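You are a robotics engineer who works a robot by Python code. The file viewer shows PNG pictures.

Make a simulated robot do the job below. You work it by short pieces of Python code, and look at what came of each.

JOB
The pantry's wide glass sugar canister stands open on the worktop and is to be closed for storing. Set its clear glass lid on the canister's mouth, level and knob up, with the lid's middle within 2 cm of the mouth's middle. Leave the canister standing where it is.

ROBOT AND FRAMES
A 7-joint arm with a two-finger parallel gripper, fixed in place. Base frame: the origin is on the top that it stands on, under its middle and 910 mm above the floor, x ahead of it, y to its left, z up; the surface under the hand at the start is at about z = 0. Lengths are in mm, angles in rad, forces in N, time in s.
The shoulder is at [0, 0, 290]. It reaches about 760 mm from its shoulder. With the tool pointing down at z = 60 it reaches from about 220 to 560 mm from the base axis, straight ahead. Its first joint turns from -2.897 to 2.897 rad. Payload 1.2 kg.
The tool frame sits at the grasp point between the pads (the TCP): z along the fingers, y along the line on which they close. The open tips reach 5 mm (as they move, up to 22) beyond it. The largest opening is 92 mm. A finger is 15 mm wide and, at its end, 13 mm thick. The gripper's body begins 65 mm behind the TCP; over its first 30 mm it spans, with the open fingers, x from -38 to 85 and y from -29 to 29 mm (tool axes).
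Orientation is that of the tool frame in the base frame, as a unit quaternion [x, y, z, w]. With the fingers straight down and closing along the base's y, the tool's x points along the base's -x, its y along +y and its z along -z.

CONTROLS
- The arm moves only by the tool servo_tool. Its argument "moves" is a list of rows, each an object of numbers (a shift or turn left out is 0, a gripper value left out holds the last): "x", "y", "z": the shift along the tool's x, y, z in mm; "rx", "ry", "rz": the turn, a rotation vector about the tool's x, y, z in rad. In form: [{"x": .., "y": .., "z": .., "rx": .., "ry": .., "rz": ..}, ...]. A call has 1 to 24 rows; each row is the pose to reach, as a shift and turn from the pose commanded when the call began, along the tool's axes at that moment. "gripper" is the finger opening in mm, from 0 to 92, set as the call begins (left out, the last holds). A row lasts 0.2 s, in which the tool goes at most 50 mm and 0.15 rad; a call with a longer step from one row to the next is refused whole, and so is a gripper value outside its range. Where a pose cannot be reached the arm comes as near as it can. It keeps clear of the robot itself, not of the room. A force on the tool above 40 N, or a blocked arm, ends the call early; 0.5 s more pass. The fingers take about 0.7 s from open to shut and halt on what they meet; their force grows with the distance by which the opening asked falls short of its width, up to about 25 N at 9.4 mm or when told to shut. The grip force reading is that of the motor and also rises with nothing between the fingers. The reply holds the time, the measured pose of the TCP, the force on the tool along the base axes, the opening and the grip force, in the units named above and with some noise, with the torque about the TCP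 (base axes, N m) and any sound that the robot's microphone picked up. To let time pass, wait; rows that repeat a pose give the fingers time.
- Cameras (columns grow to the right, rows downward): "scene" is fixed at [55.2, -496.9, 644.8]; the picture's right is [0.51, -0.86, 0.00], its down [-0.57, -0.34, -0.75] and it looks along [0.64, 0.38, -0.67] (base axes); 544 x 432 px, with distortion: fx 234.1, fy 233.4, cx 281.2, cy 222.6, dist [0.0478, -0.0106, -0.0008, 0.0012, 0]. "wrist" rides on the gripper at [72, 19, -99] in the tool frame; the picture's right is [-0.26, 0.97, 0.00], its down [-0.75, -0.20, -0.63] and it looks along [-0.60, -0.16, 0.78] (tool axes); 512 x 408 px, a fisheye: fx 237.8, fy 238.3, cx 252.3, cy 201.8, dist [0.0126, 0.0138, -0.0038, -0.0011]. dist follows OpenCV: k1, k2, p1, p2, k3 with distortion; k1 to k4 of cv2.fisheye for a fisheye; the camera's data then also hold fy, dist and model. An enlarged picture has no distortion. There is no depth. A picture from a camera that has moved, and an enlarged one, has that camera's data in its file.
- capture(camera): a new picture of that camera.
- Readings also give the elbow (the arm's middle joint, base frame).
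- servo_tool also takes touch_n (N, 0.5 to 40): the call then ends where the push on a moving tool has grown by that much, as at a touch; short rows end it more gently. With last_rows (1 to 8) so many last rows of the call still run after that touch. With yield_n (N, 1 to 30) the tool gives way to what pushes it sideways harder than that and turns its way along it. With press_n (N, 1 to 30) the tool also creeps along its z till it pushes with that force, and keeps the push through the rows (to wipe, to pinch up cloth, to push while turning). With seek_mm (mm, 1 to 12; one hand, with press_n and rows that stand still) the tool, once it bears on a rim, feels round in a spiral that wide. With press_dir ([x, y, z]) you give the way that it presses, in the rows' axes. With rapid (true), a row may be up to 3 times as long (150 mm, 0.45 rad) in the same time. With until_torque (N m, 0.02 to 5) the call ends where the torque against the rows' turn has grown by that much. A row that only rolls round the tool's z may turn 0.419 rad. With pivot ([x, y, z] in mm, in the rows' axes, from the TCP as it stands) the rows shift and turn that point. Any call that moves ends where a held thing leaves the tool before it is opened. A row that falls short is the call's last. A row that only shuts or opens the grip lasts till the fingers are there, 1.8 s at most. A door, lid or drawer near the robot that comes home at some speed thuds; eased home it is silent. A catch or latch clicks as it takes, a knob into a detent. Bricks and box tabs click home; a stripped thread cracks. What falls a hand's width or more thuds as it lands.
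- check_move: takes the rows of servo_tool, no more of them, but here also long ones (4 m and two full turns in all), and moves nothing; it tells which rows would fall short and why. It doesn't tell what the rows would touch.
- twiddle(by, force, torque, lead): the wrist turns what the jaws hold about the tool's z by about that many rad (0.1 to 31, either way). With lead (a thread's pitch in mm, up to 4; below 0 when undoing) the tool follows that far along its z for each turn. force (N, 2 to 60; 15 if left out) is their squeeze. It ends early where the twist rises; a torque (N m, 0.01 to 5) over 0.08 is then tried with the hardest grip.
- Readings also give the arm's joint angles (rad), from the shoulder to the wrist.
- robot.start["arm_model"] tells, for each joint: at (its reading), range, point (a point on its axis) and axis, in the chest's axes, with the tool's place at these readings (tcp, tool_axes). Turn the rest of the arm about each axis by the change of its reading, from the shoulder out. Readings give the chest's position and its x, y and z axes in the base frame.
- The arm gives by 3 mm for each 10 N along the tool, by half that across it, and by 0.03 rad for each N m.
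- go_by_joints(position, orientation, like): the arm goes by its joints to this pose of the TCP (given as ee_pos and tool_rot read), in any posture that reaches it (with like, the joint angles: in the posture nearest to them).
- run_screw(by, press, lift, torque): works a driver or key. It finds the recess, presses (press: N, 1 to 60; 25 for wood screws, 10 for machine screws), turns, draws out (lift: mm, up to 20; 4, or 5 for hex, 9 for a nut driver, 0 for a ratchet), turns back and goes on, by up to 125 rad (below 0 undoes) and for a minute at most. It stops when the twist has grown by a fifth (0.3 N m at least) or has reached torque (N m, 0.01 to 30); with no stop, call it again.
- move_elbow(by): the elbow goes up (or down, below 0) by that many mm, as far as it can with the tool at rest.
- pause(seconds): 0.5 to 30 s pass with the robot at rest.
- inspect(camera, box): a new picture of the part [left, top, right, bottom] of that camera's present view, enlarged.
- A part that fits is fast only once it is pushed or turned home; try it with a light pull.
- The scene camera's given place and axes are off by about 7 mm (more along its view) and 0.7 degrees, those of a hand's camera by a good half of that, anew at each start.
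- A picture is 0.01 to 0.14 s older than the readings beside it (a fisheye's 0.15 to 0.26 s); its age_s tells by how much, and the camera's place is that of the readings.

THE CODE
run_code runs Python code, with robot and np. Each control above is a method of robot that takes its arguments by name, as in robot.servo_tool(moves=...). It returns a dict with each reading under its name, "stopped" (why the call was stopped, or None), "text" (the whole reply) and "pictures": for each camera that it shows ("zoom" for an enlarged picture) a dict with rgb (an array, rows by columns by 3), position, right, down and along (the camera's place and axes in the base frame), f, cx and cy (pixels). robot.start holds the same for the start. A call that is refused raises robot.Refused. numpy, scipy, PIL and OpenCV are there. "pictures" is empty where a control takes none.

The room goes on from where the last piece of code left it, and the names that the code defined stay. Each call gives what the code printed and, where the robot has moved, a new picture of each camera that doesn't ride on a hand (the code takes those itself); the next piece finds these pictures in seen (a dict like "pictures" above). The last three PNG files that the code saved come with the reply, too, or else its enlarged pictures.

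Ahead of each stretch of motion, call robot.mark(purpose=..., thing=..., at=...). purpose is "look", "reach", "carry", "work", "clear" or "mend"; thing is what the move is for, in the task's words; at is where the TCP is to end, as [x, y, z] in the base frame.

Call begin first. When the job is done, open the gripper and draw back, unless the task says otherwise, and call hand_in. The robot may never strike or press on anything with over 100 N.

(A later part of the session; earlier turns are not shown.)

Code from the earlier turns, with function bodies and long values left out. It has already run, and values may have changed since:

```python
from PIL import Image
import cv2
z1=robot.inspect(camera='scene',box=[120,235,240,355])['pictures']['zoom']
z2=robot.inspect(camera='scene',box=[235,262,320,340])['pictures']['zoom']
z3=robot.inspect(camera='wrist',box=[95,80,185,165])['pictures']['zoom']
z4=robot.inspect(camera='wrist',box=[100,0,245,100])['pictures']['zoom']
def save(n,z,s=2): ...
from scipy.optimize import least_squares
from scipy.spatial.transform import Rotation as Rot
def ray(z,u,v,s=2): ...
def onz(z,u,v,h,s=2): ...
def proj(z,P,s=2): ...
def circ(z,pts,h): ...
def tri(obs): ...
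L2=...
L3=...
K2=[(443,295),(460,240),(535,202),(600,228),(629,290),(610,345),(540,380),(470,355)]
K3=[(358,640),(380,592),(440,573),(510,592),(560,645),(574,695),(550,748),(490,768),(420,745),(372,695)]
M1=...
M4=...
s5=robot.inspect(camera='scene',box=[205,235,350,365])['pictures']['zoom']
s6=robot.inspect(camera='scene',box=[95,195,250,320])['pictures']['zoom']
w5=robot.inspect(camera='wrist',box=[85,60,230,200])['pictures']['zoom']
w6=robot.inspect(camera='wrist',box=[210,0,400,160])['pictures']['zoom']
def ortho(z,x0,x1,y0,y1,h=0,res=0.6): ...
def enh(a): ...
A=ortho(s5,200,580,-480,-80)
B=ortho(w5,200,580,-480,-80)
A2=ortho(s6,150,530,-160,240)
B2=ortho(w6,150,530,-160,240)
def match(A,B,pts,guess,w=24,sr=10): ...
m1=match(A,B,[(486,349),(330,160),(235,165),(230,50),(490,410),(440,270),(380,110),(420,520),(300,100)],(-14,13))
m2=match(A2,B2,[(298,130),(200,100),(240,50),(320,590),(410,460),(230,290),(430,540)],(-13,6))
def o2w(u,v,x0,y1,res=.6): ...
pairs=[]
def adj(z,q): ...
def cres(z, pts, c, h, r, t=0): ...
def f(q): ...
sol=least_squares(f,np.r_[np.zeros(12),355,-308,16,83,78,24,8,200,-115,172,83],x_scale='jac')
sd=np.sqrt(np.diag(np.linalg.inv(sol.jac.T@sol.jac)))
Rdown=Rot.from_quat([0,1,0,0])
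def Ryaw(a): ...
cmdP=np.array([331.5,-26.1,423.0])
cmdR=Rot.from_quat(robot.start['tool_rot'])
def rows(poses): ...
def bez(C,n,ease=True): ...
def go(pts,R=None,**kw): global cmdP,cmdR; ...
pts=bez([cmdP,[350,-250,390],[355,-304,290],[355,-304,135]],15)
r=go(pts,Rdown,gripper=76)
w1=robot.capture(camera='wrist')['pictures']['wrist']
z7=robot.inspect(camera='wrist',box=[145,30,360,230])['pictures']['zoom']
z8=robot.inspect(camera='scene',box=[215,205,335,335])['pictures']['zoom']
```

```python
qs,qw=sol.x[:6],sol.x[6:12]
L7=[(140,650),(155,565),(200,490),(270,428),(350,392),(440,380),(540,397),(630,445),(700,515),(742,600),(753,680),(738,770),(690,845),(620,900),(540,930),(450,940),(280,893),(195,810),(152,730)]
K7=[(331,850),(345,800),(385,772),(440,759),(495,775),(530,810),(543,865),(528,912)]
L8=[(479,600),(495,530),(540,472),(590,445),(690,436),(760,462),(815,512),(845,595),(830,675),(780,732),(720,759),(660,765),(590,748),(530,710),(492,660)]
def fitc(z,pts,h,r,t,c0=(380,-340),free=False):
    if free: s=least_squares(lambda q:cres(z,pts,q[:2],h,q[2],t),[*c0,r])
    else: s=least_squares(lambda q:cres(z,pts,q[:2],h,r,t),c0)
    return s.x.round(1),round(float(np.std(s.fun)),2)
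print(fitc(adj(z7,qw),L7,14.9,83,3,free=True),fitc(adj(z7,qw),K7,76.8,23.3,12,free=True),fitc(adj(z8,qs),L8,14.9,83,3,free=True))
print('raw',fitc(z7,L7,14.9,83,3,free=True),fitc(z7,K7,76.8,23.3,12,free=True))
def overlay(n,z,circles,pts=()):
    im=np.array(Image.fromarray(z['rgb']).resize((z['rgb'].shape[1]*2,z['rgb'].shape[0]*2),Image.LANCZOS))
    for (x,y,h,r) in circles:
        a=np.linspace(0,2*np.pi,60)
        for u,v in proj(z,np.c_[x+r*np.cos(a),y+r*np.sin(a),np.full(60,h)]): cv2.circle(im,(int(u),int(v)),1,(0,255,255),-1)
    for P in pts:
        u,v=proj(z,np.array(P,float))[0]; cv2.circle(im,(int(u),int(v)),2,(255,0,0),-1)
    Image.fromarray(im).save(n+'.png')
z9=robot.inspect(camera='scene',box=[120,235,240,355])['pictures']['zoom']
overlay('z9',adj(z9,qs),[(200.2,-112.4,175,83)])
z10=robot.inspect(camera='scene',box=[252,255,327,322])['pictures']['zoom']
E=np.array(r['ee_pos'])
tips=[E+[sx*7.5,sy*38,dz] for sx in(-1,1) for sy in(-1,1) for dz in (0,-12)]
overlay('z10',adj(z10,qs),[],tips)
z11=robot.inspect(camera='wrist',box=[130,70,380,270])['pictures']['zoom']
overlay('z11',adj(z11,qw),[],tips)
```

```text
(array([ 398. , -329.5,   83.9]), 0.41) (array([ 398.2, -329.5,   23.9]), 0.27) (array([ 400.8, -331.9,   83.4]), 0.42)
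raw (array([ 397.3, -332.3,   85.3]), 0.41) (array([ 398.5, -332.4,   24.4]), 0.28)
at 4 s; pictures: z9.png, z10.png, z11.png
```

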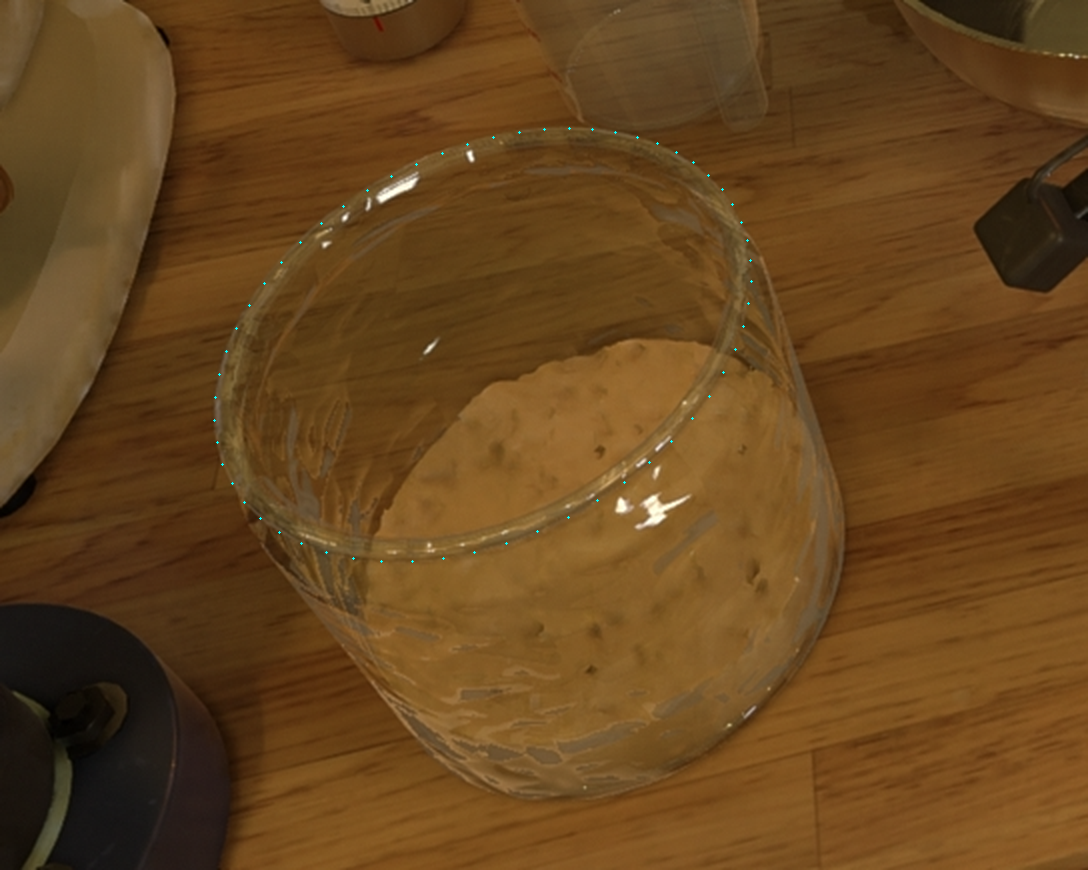

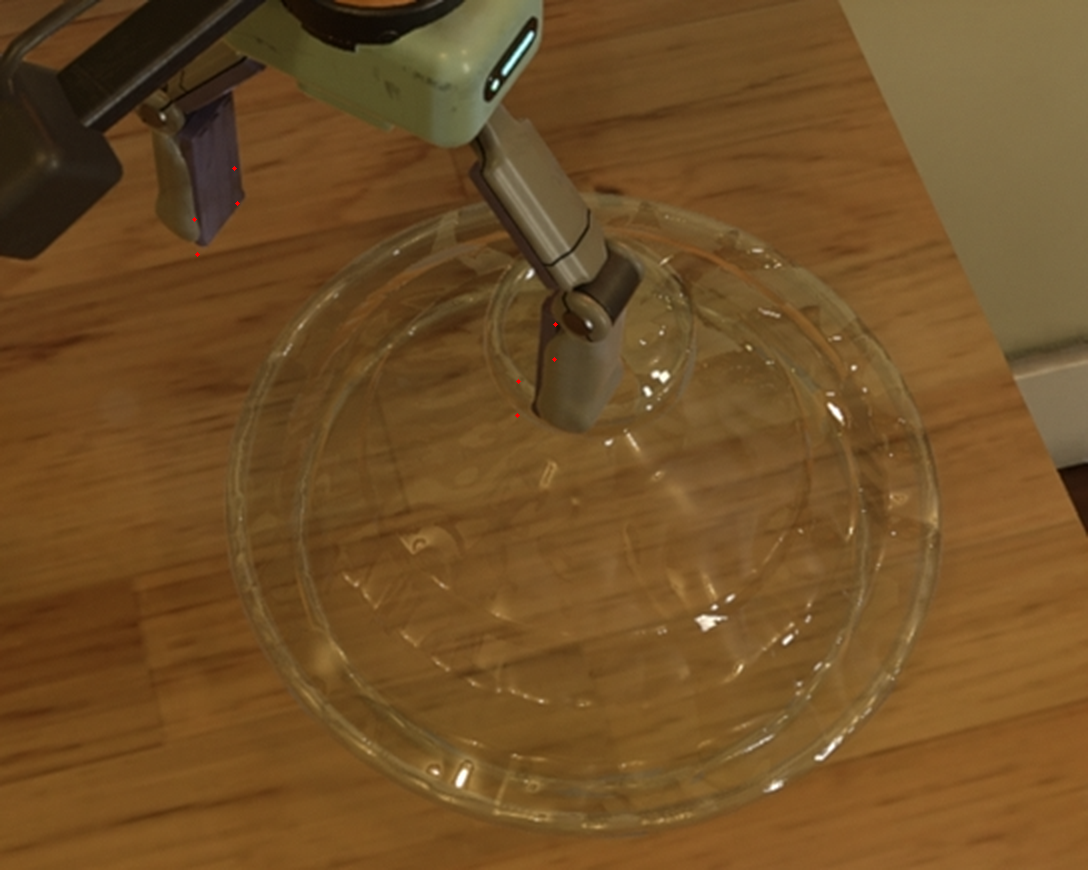

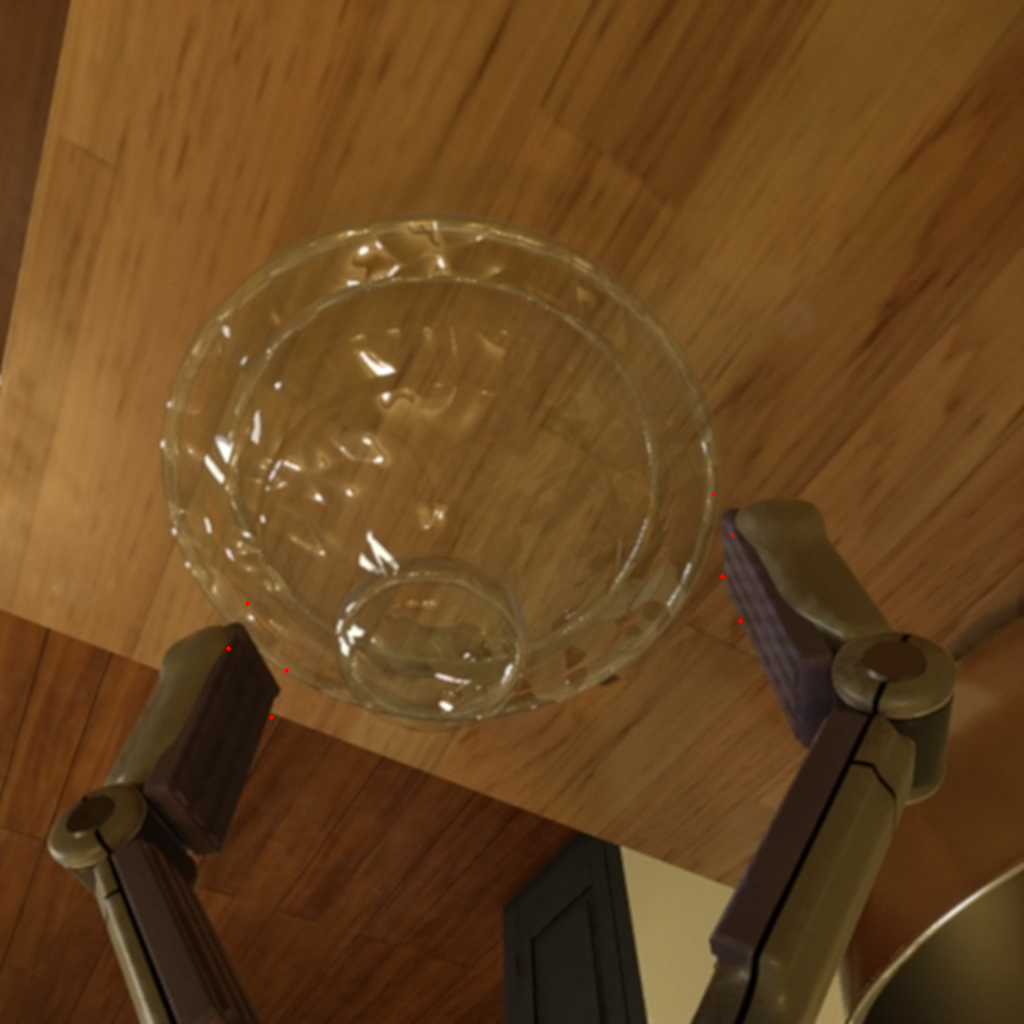

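```python
z12=robot.inspect(camera='wrist',box=[250,0,480,190])['pictures']['zoom']
pairs2=[]
for zz in (z7,z11,z12):
    C=ortho(zz,200,580,-480,-80)
    cand=[(330,160),(235,165),(230,50),(380,110),(300,100),(160,210),(100,260),(110,330),(90,400),(400,220),(280,190),(440,270)]
    m=match(A,C,cand,(-12,10),w=20,sr=14); print([x for x in m if x[4]>.85])
    for u,v,ub,vb,sc in m:
        if sc>.85: pairs2.append((s5,proj(s5,o2w(u,v,200,-80))[0],zz,proj(zz,o2w(ub,vb,200,-80))[0]))
def f2(q):
    qs,qw=q[:6],q[6:12]; lx,ly,lh,lr,kh,kr,kt,mx,my,mh,mr=q[12:23]; c=q[23:25]; dq=q[25:31]; tz,hw=q[31:33]
    qw2=qw+dq
    r=[f(q[:23]),dq[:3]/.6,dq[3:]/.002,[(hw-38.5)/1]]
    for zs,a,zw,b in pairs2: r.append((onz(adj(zs,qs),*a,0)-onz(adj(zw,qw2),*b,0))[:2]/.7)
    r+=[cres(adj(z7,qw2),L7,c,lh,lr,3)/.7,cres(adj(z7,qw2),K7,c,kh,kr,kt)/.7,cres(adj(z8,qs),L8,c,lh,lr,3)/.7]
    r+=[(proj(adj(z11,qw2),np.array([E+[-7.5,-hw,-tz],E+[7.5,-hw,-tz],E+[-7.5,hw,-tz]]))-[(243,623),(281,690),(722,510)]).ravel()/6]
    r+=[(proj(adj(z10,qs),np.array([E+[-7.5,hw,-tz],E+[7.5,hw,-tz],E+[-7.5,-hw,-tz]]))-[(205,247),(245,196),(532,411)]).ravel()/4]
    return np.concatenate(r)
sol2=least_squares(f2,np.r_[sol.x,398,-330,np.zeros(6),8,38.5],x_scale='jac')
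sd=np.sqrt(np.diag(np.linalg.inv(sol2.jac.T@sol2.jac)))
print(sol2.x,sd,np.std(sol2.fun),sol2.fun[-12:])
```

```text
[]
[(280, 190, 269, 194, 0.95)]
[(330, 160, 320, 164, 0.96), (235, 165, 223, 168, 0.96), (230, 50, 218, 50, 0.96), (380, 110, 370, 113, 0.94), (300, 100, 289, 102, 0.93), (160, 210, 146, 213, 0.97), (100, 260, 84, 263, 0.94), (280, 190, 269, 194, 0.96)]
[  -2.078    1.944   -8.627   -0.003    0.001    0.007    1.065   -1.424
    4.026    0.001    0.006    0.002  353.824 -302.319   15.206   83.058
   76.723   23.379   12.507  199.438 -111.24   175.1     82.662  397.618
 -329.041   -0.176    0.203   -0.095    0.001    0.003   -0.002    9.572
   38.472] [1.466 1.904 1.557 0.002 0.003 0.002 0.831 0.961 1.03  0.002 0.002 0.002
 0.841 0.494 0.422 0.2   0.548 0.254 2.086 0.955 0.693 0.803 0.216 0.849
 0.482 0.542 0.536 0.551 0.002 0.002 0.001 1.327 0.44 ] 0.8851407820257862 [-0.433 -1.249 -0.246 -1.119 -0.374 -0.891  0.337 -0.771  0.25  -0.914
  0.323 -0.947]
at 4 s; pictures: 024_zoom.png
```

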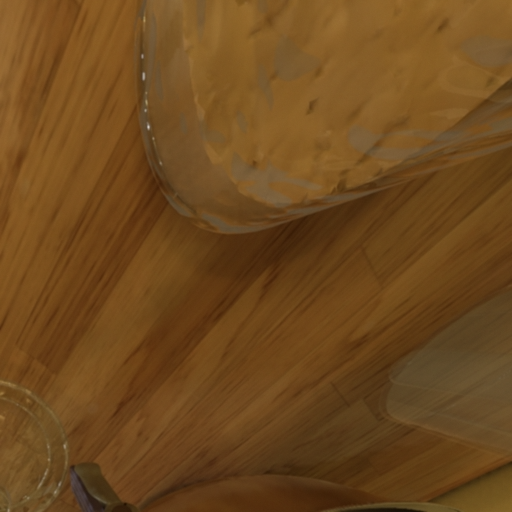

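```python
qs,qw=sol2.x[:6],sol2.x[6:12]+sol2.x[25:31]/2
G=np.array([397.8,-329.3,75.])
robot.mark(purpose='reach',thing='glass lid',at=G.tolist())
pts=bez([cmdP,[390,-325,131],[G[0],G[1],130],G],8)
print(pts, robot.check_move(moves=rows([(p,cmdR) for p in pts]))['text'])
r=go(pts)
z13=robot.inspect(camera='wrist',box=[110,0,400,270])['pictures']['zoom']
overlay('z13',adj(z13,qw),[(G[0],G[1],15,83),(G[0],G[1],76.7,23.4)])
z14=robot.inspect(camera='scene',box=[252,255,327,322])['pictures']['zoom']
overlay('z14',adj(z14,qs),[(G[0],G[1],15,83),(G[0],G[1],76.7,23.4)])
```

```text
[[ 358.429 -306.056  134.606]
 [ 367.464 -311.461  133.444]
 [ 380.071 -318.958  130.528]
 [ 391.825 -325.868  120.722]
 [ 396.402 -328.51   104.515]
 [ 397.559 -329.166   89.606]
 [ 397.785 -329.292   79.018]
 [ 397.8   -329.3     75.   ]] every row is in reach
t: 5.7
ee_pos: [398.8, -327.6, 73.8]
tool_rot: [0.001, 1.0, 0.0, 0.0]
wrist_force: [-0.6, 0.0, -0.8]
ft_torque: [0.0, -0.03, -0.02]
width: 76.0
grip_force: 0.0
joint angles: [0.646, 1.122, -0.143, 1.019, -0.243, 0.993, -0.506]
elbow: [216.8, -168.3, 387.2]
joints allow a turn about the tool's z of: [4.887, -3.491]
chest position: [0.6, -0.5, 290.7]
chest axes: [[1.0, 0.0, 0.0], [0.0, 1.0, 0.0], [0.0, 0.0, 1.0]]
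at 6 s; pictures: scene, z13.png, z14.png
```

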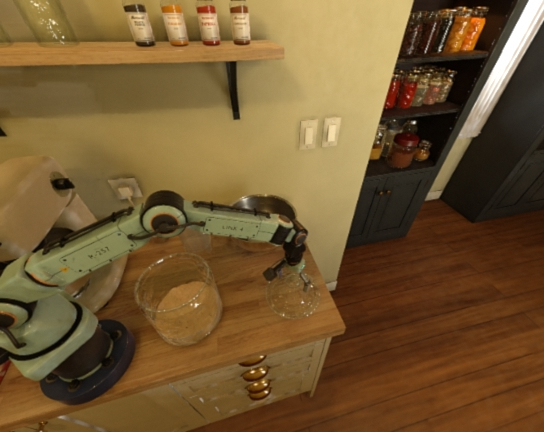

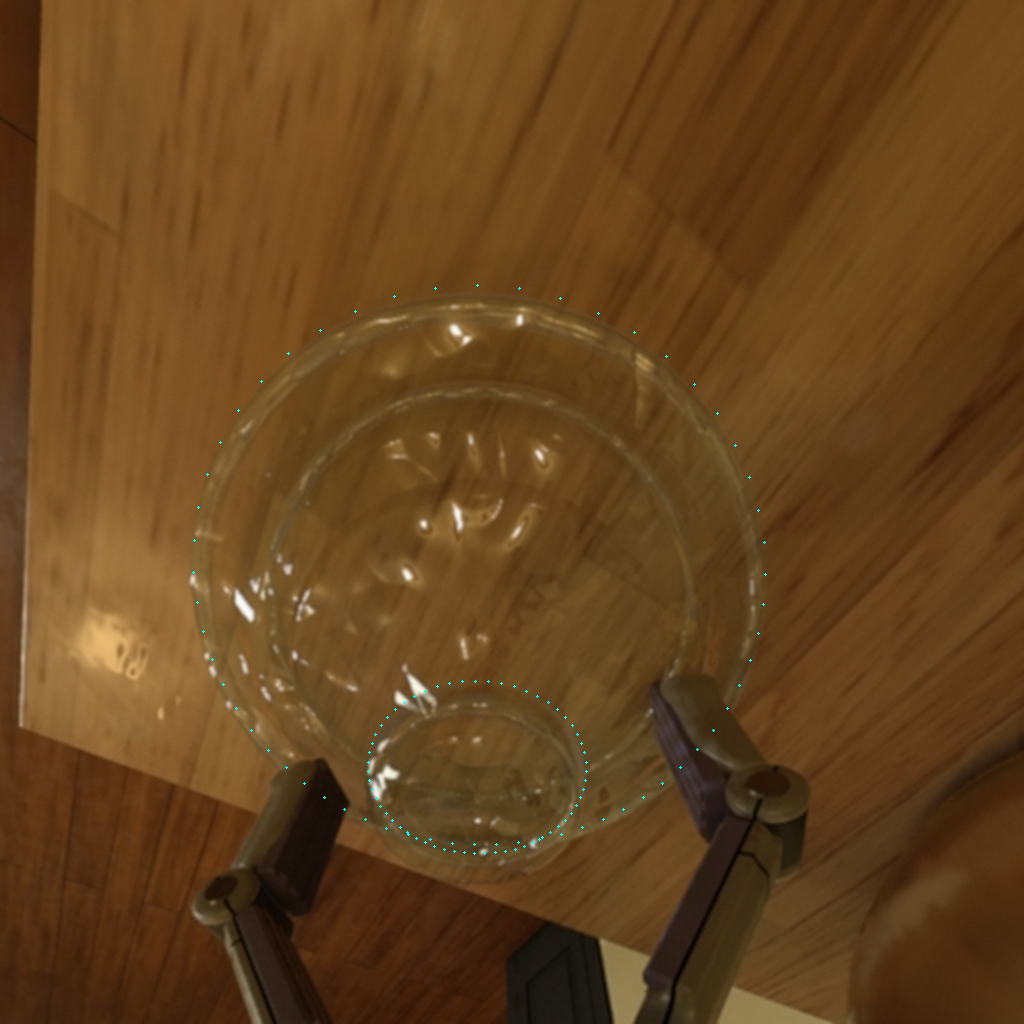

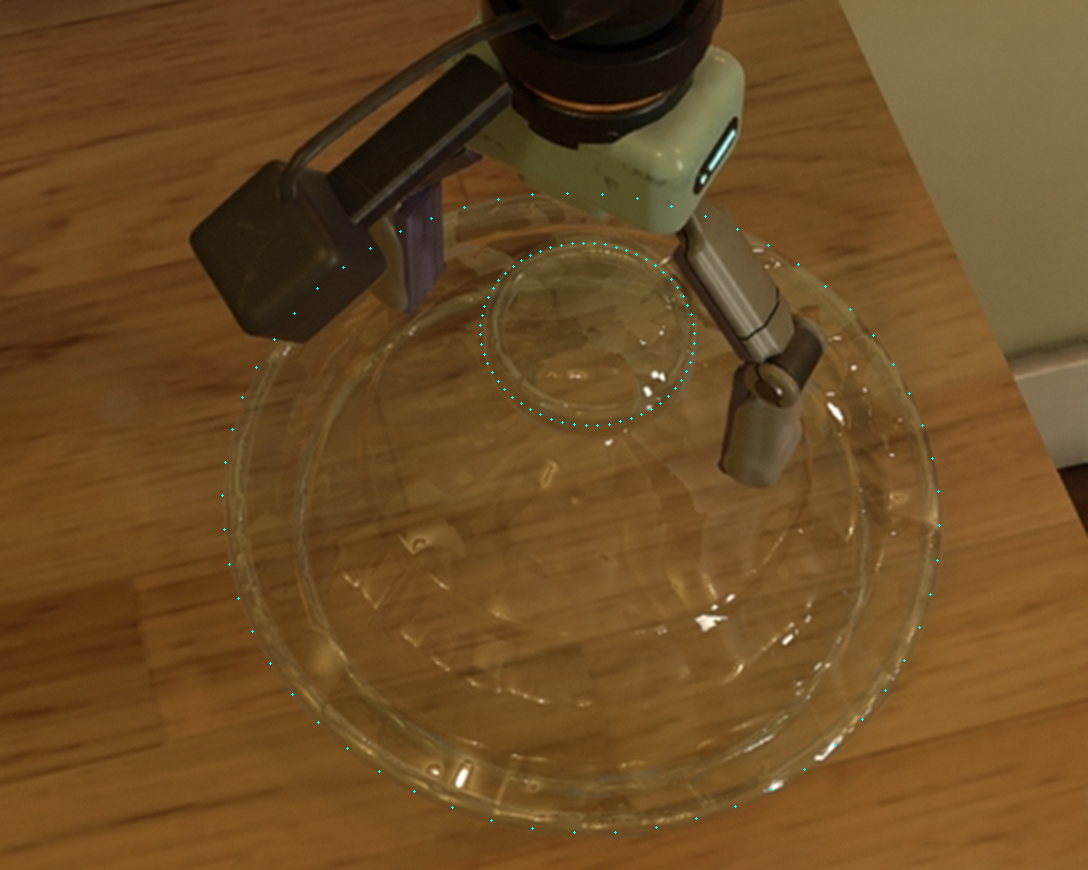

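```python
r=go([cmdP],gripper=30)
z15=robot.inspect(camera='wrist',box=[110,0,400,270])['pictures']['zoom']
overlay('z15',adj(z15,qw),[(G[0],G[1],15,83),(G[0],G[1],76.7,23.4)])
z16=robot.inspect(camera='scene',box=[120,235,240,355])['pictures']['zoom']
overlay('z16',adj(z16,qs),[(199.4,-111.2,175,82.7)])
```

```text
t: 6.7
ee_pos: [398.6, -328.2, 74.2]
tool_rot: [0.001, 1.0, 0.0, 0.001]
wrist_force: [0.7, -1.3, 2.2]
mean force: [-0.57, -0.6, 1.2]
ft_torque: [-0.12, -0.05, 0.0]
width: 46.0
grip_force: 24.6
joint angles: [0.646, 1.121, -0.145, 1.018, -0.243, 0.993, -0.504]
elbow: [216.8, -168.3, 387.2]
joints allow a turn about the tool's z of: [4.887, -3.491]
chest position: [0.6, -0.5, 290.7]
chest axes: [[1.0, 0.0, 0.0], [0.0, 1.0, 0.0], [0.0, 0.0, 1.0]]
at 7 s; pictures: scene, z15.png, z16.png
```

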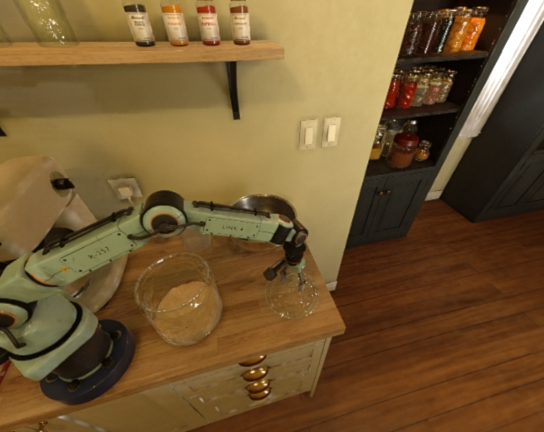

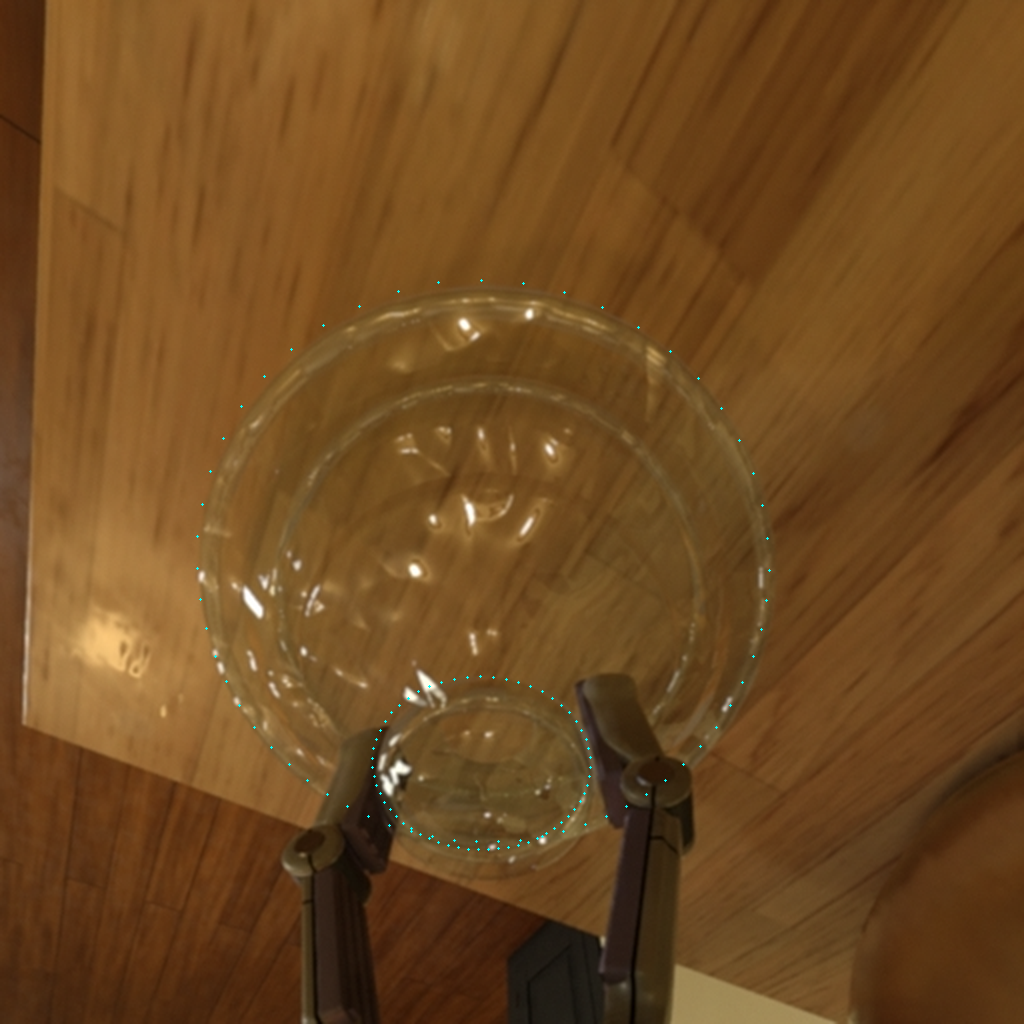

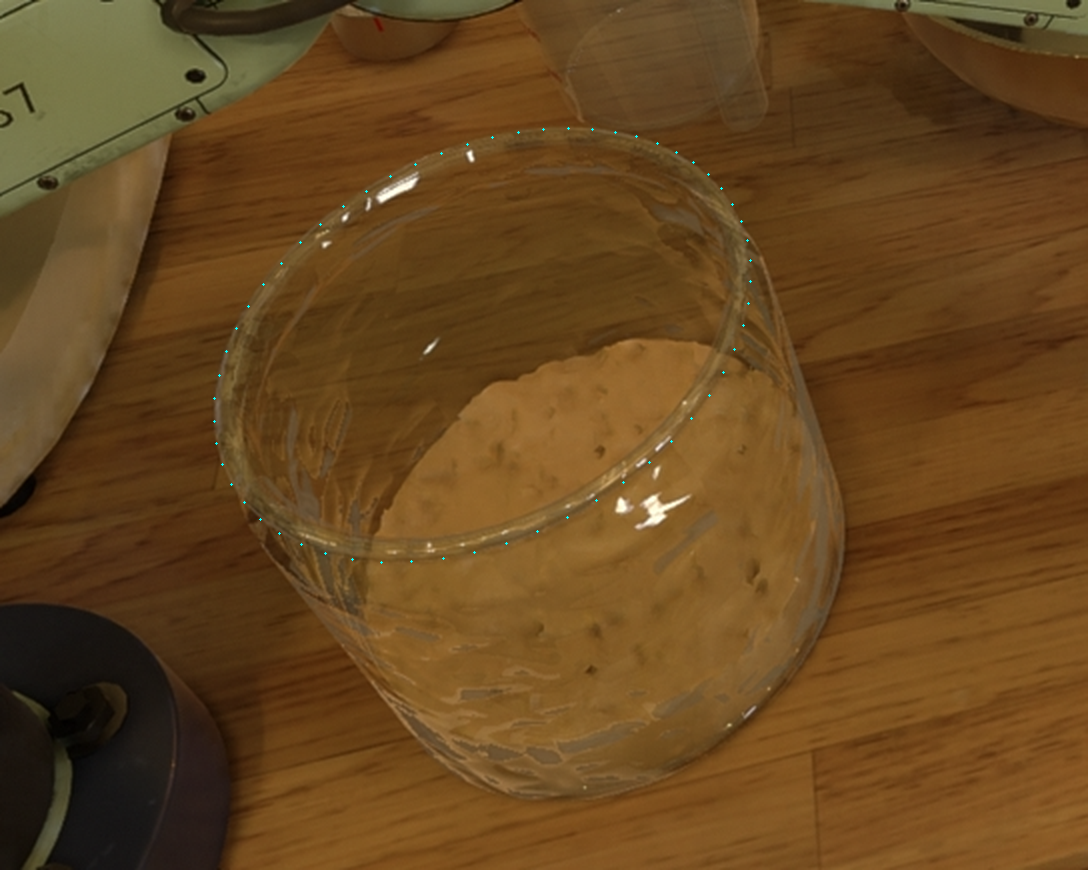

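```python
M=np.array([199.4,-111.2])
H=np.array([M[0]-.5,M[1],273.])
pts=bez([cmdP,[cmdP[0],cmdP[1],300],[cmdP[0]-5,cmdP[1]+5,325],[250,-167,320],H],22)
print(np.c_[pts,np.linalg.norm(pts[:,:2]-M,axis=1)-178,pts[:,2]-75-179,np.linalg.norm(np.diff(np.vstack([cmdP,pts]),axis=0),axis=1)].round(0))
ck=robot.check_move(moves=rows([(p,cmdR) for p in pts]))['text'];print(ck)
clear=np.maximum(np.linalg.norm(pts[:,:2]-M,axis=1)-178,pts[:,2]-254)
assert clear.min()>17 and 'every row' in ck
robot.mark(purpose='carry',thing='glass lid',at=[199,-111,241])
r=go(pts)
z17=robot.inspect(camera='wrist',box=[110,0,400,270])['pictures']['zoom']
E2=np.array(r['ee_pos'])
overlay('z17',adj(z17,qw),[(M[0],M[1],175,82.7)])
z18=robot.inspect(camera='scene',box=[105,215,240,355])['pictures']['zoom']
overlay('z18',adj(z18,qs),[(M[0],M[1],175,82.7),(E2[0],E2[1],E2[2]-59,83)])
```

```text
[[ 398. -329.   78.  117. -176.    3.]
 [ 398. -329.   86.  117. -168.    8.]
 [ 398. -329.   99.  117. -155.   13.]
 [ 398. -329.  117.  117. -137.   17.]
 [ 397. -329.  138.  116. -116.   21.]
 [ 397. -328.  163.  115.  -91.   25.]
 [ 395. -326.  190.  113.  -64.   27.]
 [ 392. -323.  219.  108.  -35.   29.]
 [ 386. -316.  248.   99.   -6.   31.]
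 [ 374. -303.  275.   81.   21.   32.]
 [ 356. -283.  293.   54.   39.   32.]
 [ 335. -260.  303.   23.   49.   33.]
 [ 313. -237.  307.   -8.   53.   32.]
 [ 292. -214.  307.  -39.   53.   31.]
 [ 273. -192.  305.  -69.   51.   29.]
 [ 255. -172.  301.  -96.   47.   27.]
 [ 238. -155.  295. -120.   41.   25.]
 [ 225. -139.  290. -140.   36.   21.]
 [ 214. -127.  284. -157.   30.   17.]
 [ 205. -118.  278. -169.   24.   13.]
 [ 201. -113.  274. -176.   20.    8.]
 [ 199. -111.  273. -178.   19.    3.]]
every row is in reach
t: 11.5
ee_pos: [200.0, -110.5, 273.7]
tool_rot: [0.001, 1.0, 0.0, 0.001]
wrist_force: [0.8, -0.1, -4.7]
ft_torque: [-0.01, 0.01, 0.01]
width: 46.0
grip_force: 24.9
joint angles: [0.262, -0.173, -0.208, 2.276, 0.065, 1.035, -0.522]
elbow: [-22.5, -2.2, 581.1]
joints allow a turn about the tool's z of: [3.491, -2.443]
chest position: [0.6, -0.5, 290.7]
chest axes: [[1.0, 0.0, 0.0], [0.0, 1.0, 0.0], [0.0, 0.0, 1.0]]
at 12 s; pictures: scene, z17.png, z18.png
```

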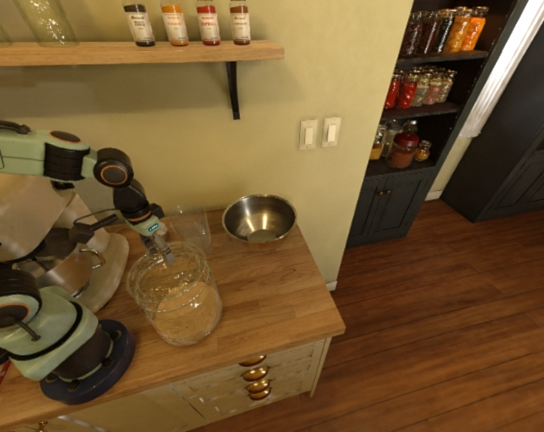

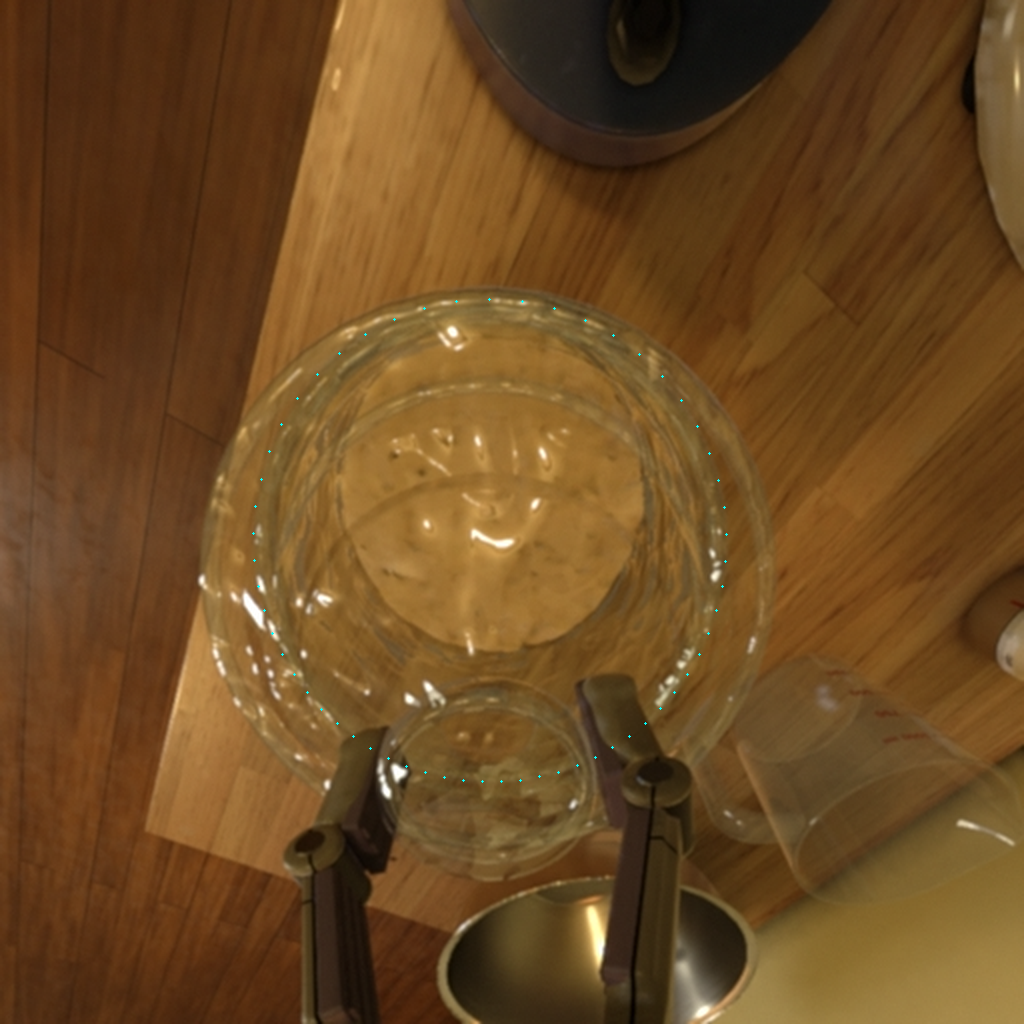

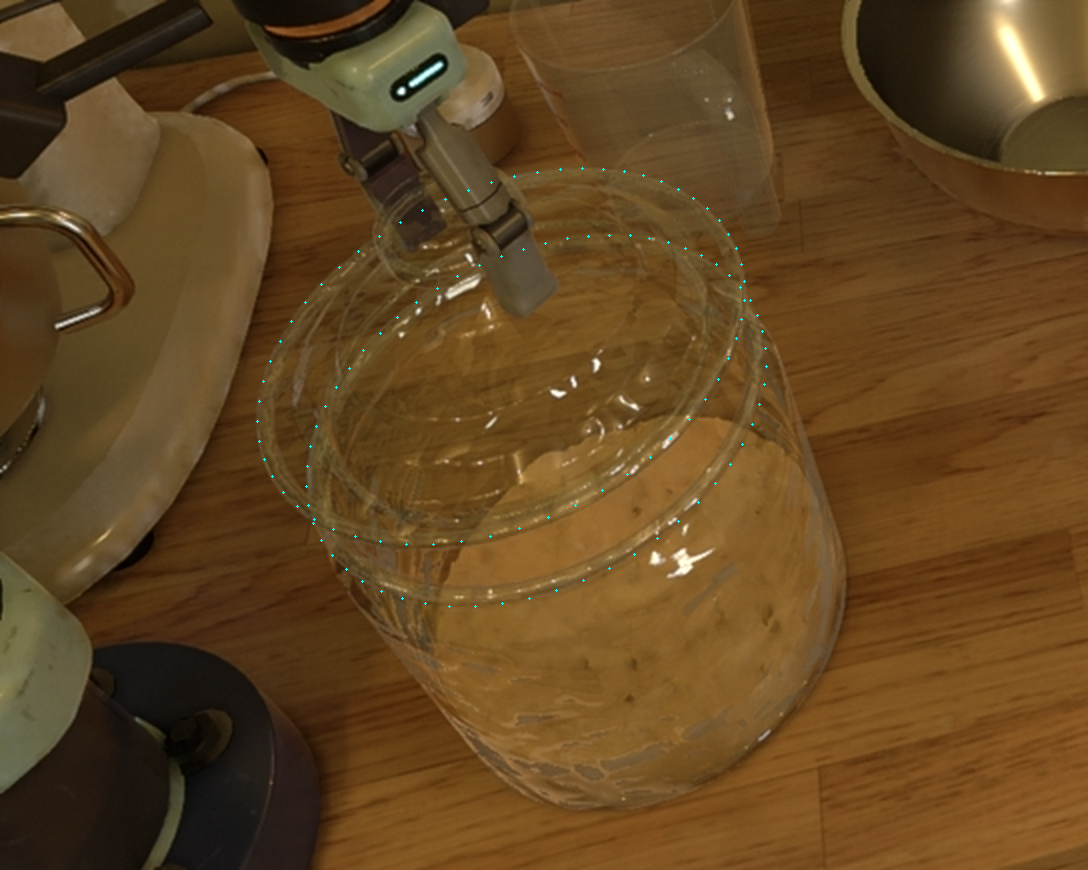

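```python
pts=[[H[0],H[1]-.3,z] for z in (269,264,259,254,250,246.5,244,242,240.5,239,237.5,236,234.5)]
r=go(pts,touch_n=3.5)
E3=np.array(r['ee_pos'])
z19=robot.inspect(camera='wrist',box=[110,0,400,270])['pictures']['zoom']
overlay('z19',adj(z19,qw),[(M[0],M[1],175,82.7)])
z20=robot.inspect(camera='scene',box=[120,235,240,355])['pictures']['zoom']
overlay('z20',adj(z20,qs),[(M[0],M[1],175,82.7),(M[0],M[1],E3[2]-59,83)])
```

```text
t: 14.1
ee_pos: [198.4, -109.8, 241.4]
tool_rot: [0.001, 1.0, 0.001, 0.0]
wrist_force: [-0.1, 0.6, -5.2]
ft_torque: [0.01, 0.01, -0.01]
width: 46.0
grip_force: 24.6
joint angles: [0.264, -0.113, -0.222, 2.349, 0.037, 0.904, -0.511]
elbow: [-6.3, -6.1, 580.6]
joints allow a turn about the tool's z of: [3.491, -2.443]
chest position: [0.6, -0.5, 290.7]
chest axes: [[1.0, 0.0, 0.0], [0.0, 1.0, 0.0], [0.0, 0.0, 1.0]]
stopped in row 10: the force on the tool changed by as much as was asked; the commanded pose now lies on the row's line, as far along as the tool got
at 14 s; pictures: scene, z19.png, z20.png
```

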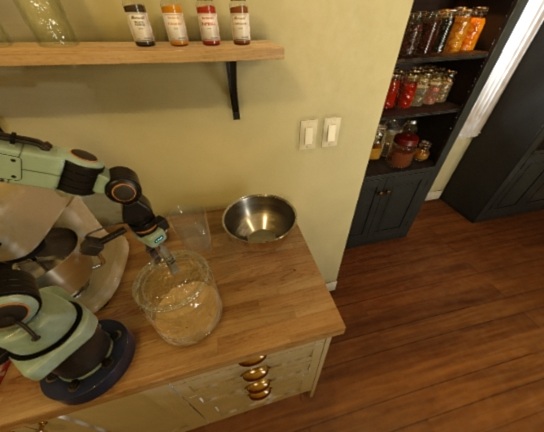

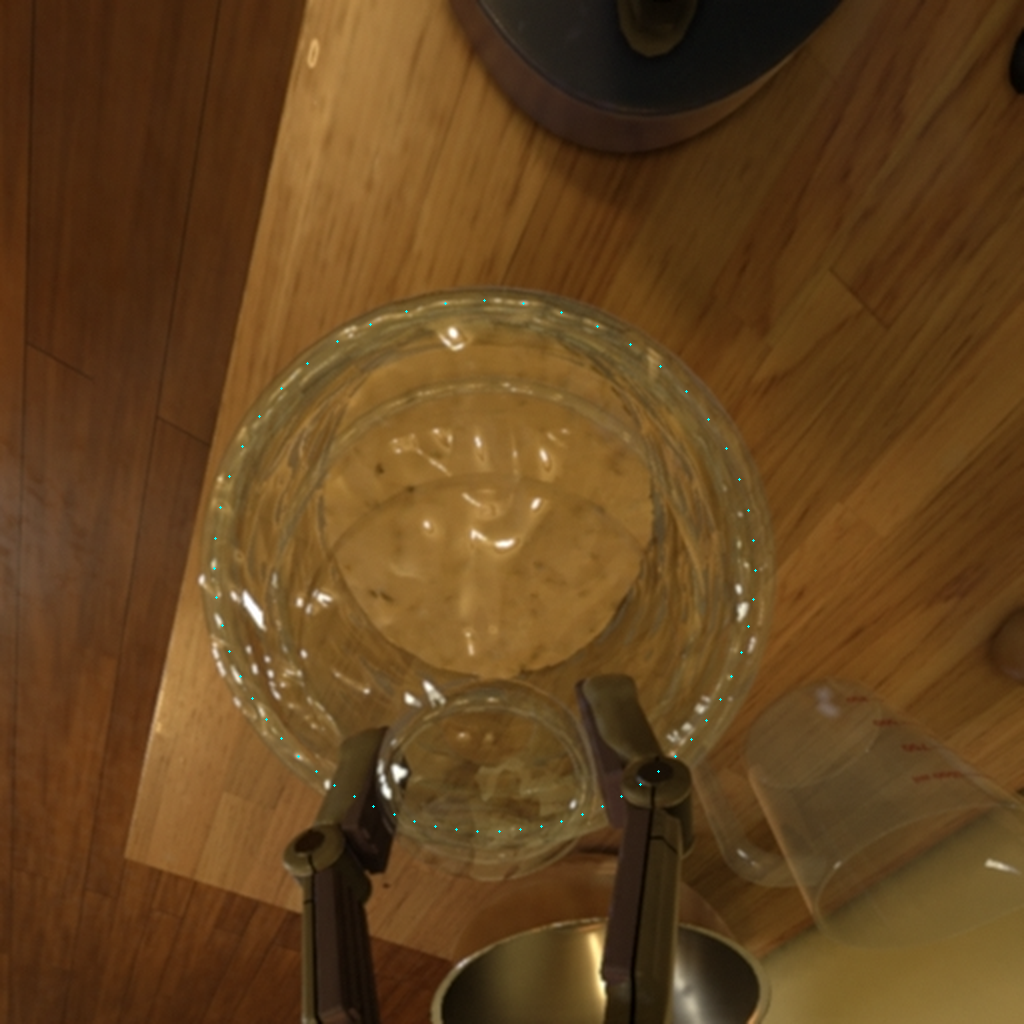

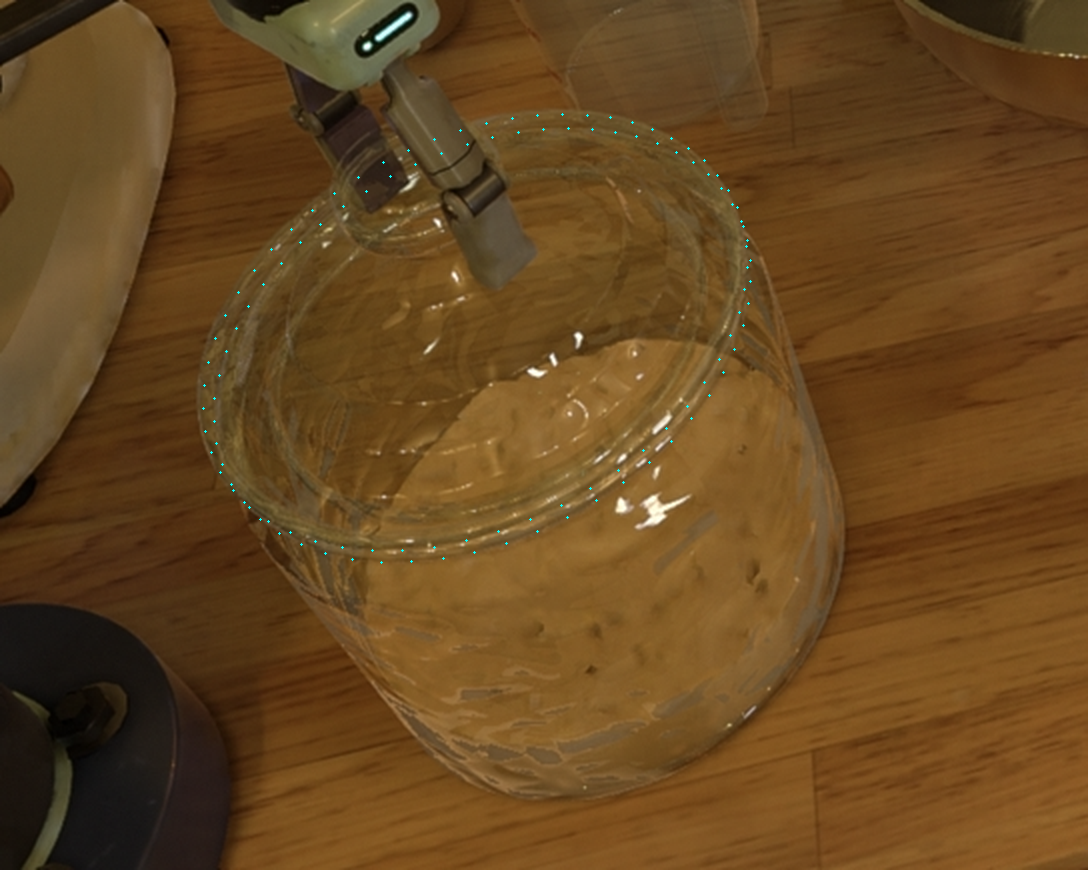

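```python
r=go([cmdP+[0,0,-1.2],cmdP+[0,0,-2.2]])
```

```text
t: 14.8
ee_pos: [199.6, -112.3, 240.8]
tool_rot: [0.001, 1.0, -0.001, 0.001]
wrist_force: [-2.1, 0.0, 1.5]
ft_torque: [-0.43, 0.02, -0.08]
width: 46.0
grip_force: 24.9
joint angles: [0.264, -0.112, -0.222, 2.349, 0.038, 0.899, -0.513]
elbow: [-4.9, -6.3, 580.8]
joints allow a turn about the tool's z of: [3.491, -2.443]
chest position: [0.6, -0.5, 290.7]
chest axes: [[1.0, 0.0, 0.0], [0.0, 1.0, 0.0], [0.0, 0.0, 1.0]]
at 15 s; pictures: scene
```

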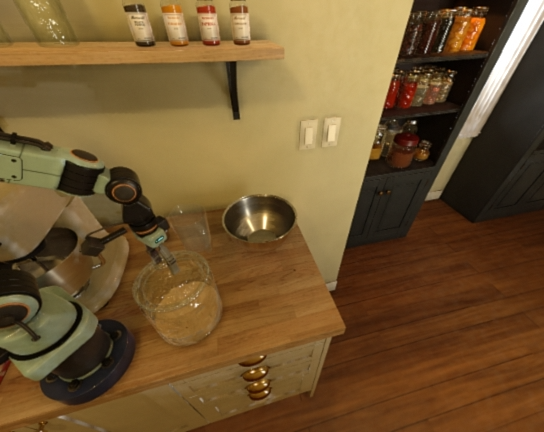

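```python
T=cmdP+[20,-10,130]
robot.mark(purpose='clear',thing='glass lid',at=T.round(0).tolist())
pts=np.vstack([[cmdP]*3,bez([cmdP,cmdP+[0,0,60],cmdP+[0,0,90],T],8)])
r=go(pts,gripper=76)
z21=robot.inspect(camera='wrist',box=[130,0,380,200])['pictures']['zoom']
save('z21',z21)
z22=robot.inspect(camera='scene',box=[120,235,240,355])['pictures']['zoom']
save('z22',z22)
overlay('z22o',adj(z22,qs),[(M[0],M[1],181.5,83),(M[0],M[1],243,23.4)])
```

```text
t: 18.4
ee_pos: [218.5, -122.0, 368.3]
tool_rot: [0.0, 1.0, 0.0, 0.0]
wrist_force: [-0.3, -0.2, -0.1]
ft_torque: [0.0, 0.02, 0.0]
width: 76.2
grip_force: 0.1
joint angles: [0.286, -0.175, -0.161, 1.911, 0.157, 1.401, -0.6]
elbow: [-22.5, 0.5, 580.5]
joints allow a turn about the tool's z of: [4.189, -3.142]
chest position: [0.6, -0.5, 290.7]
chest axes: [[1.0, 0.0, 0.0], [0.0, 1.0, 0.0], [0.0, 0.0, 1.0]]
at 18 s; pictures: scene, z21.png, z22.png, z22o.png
```

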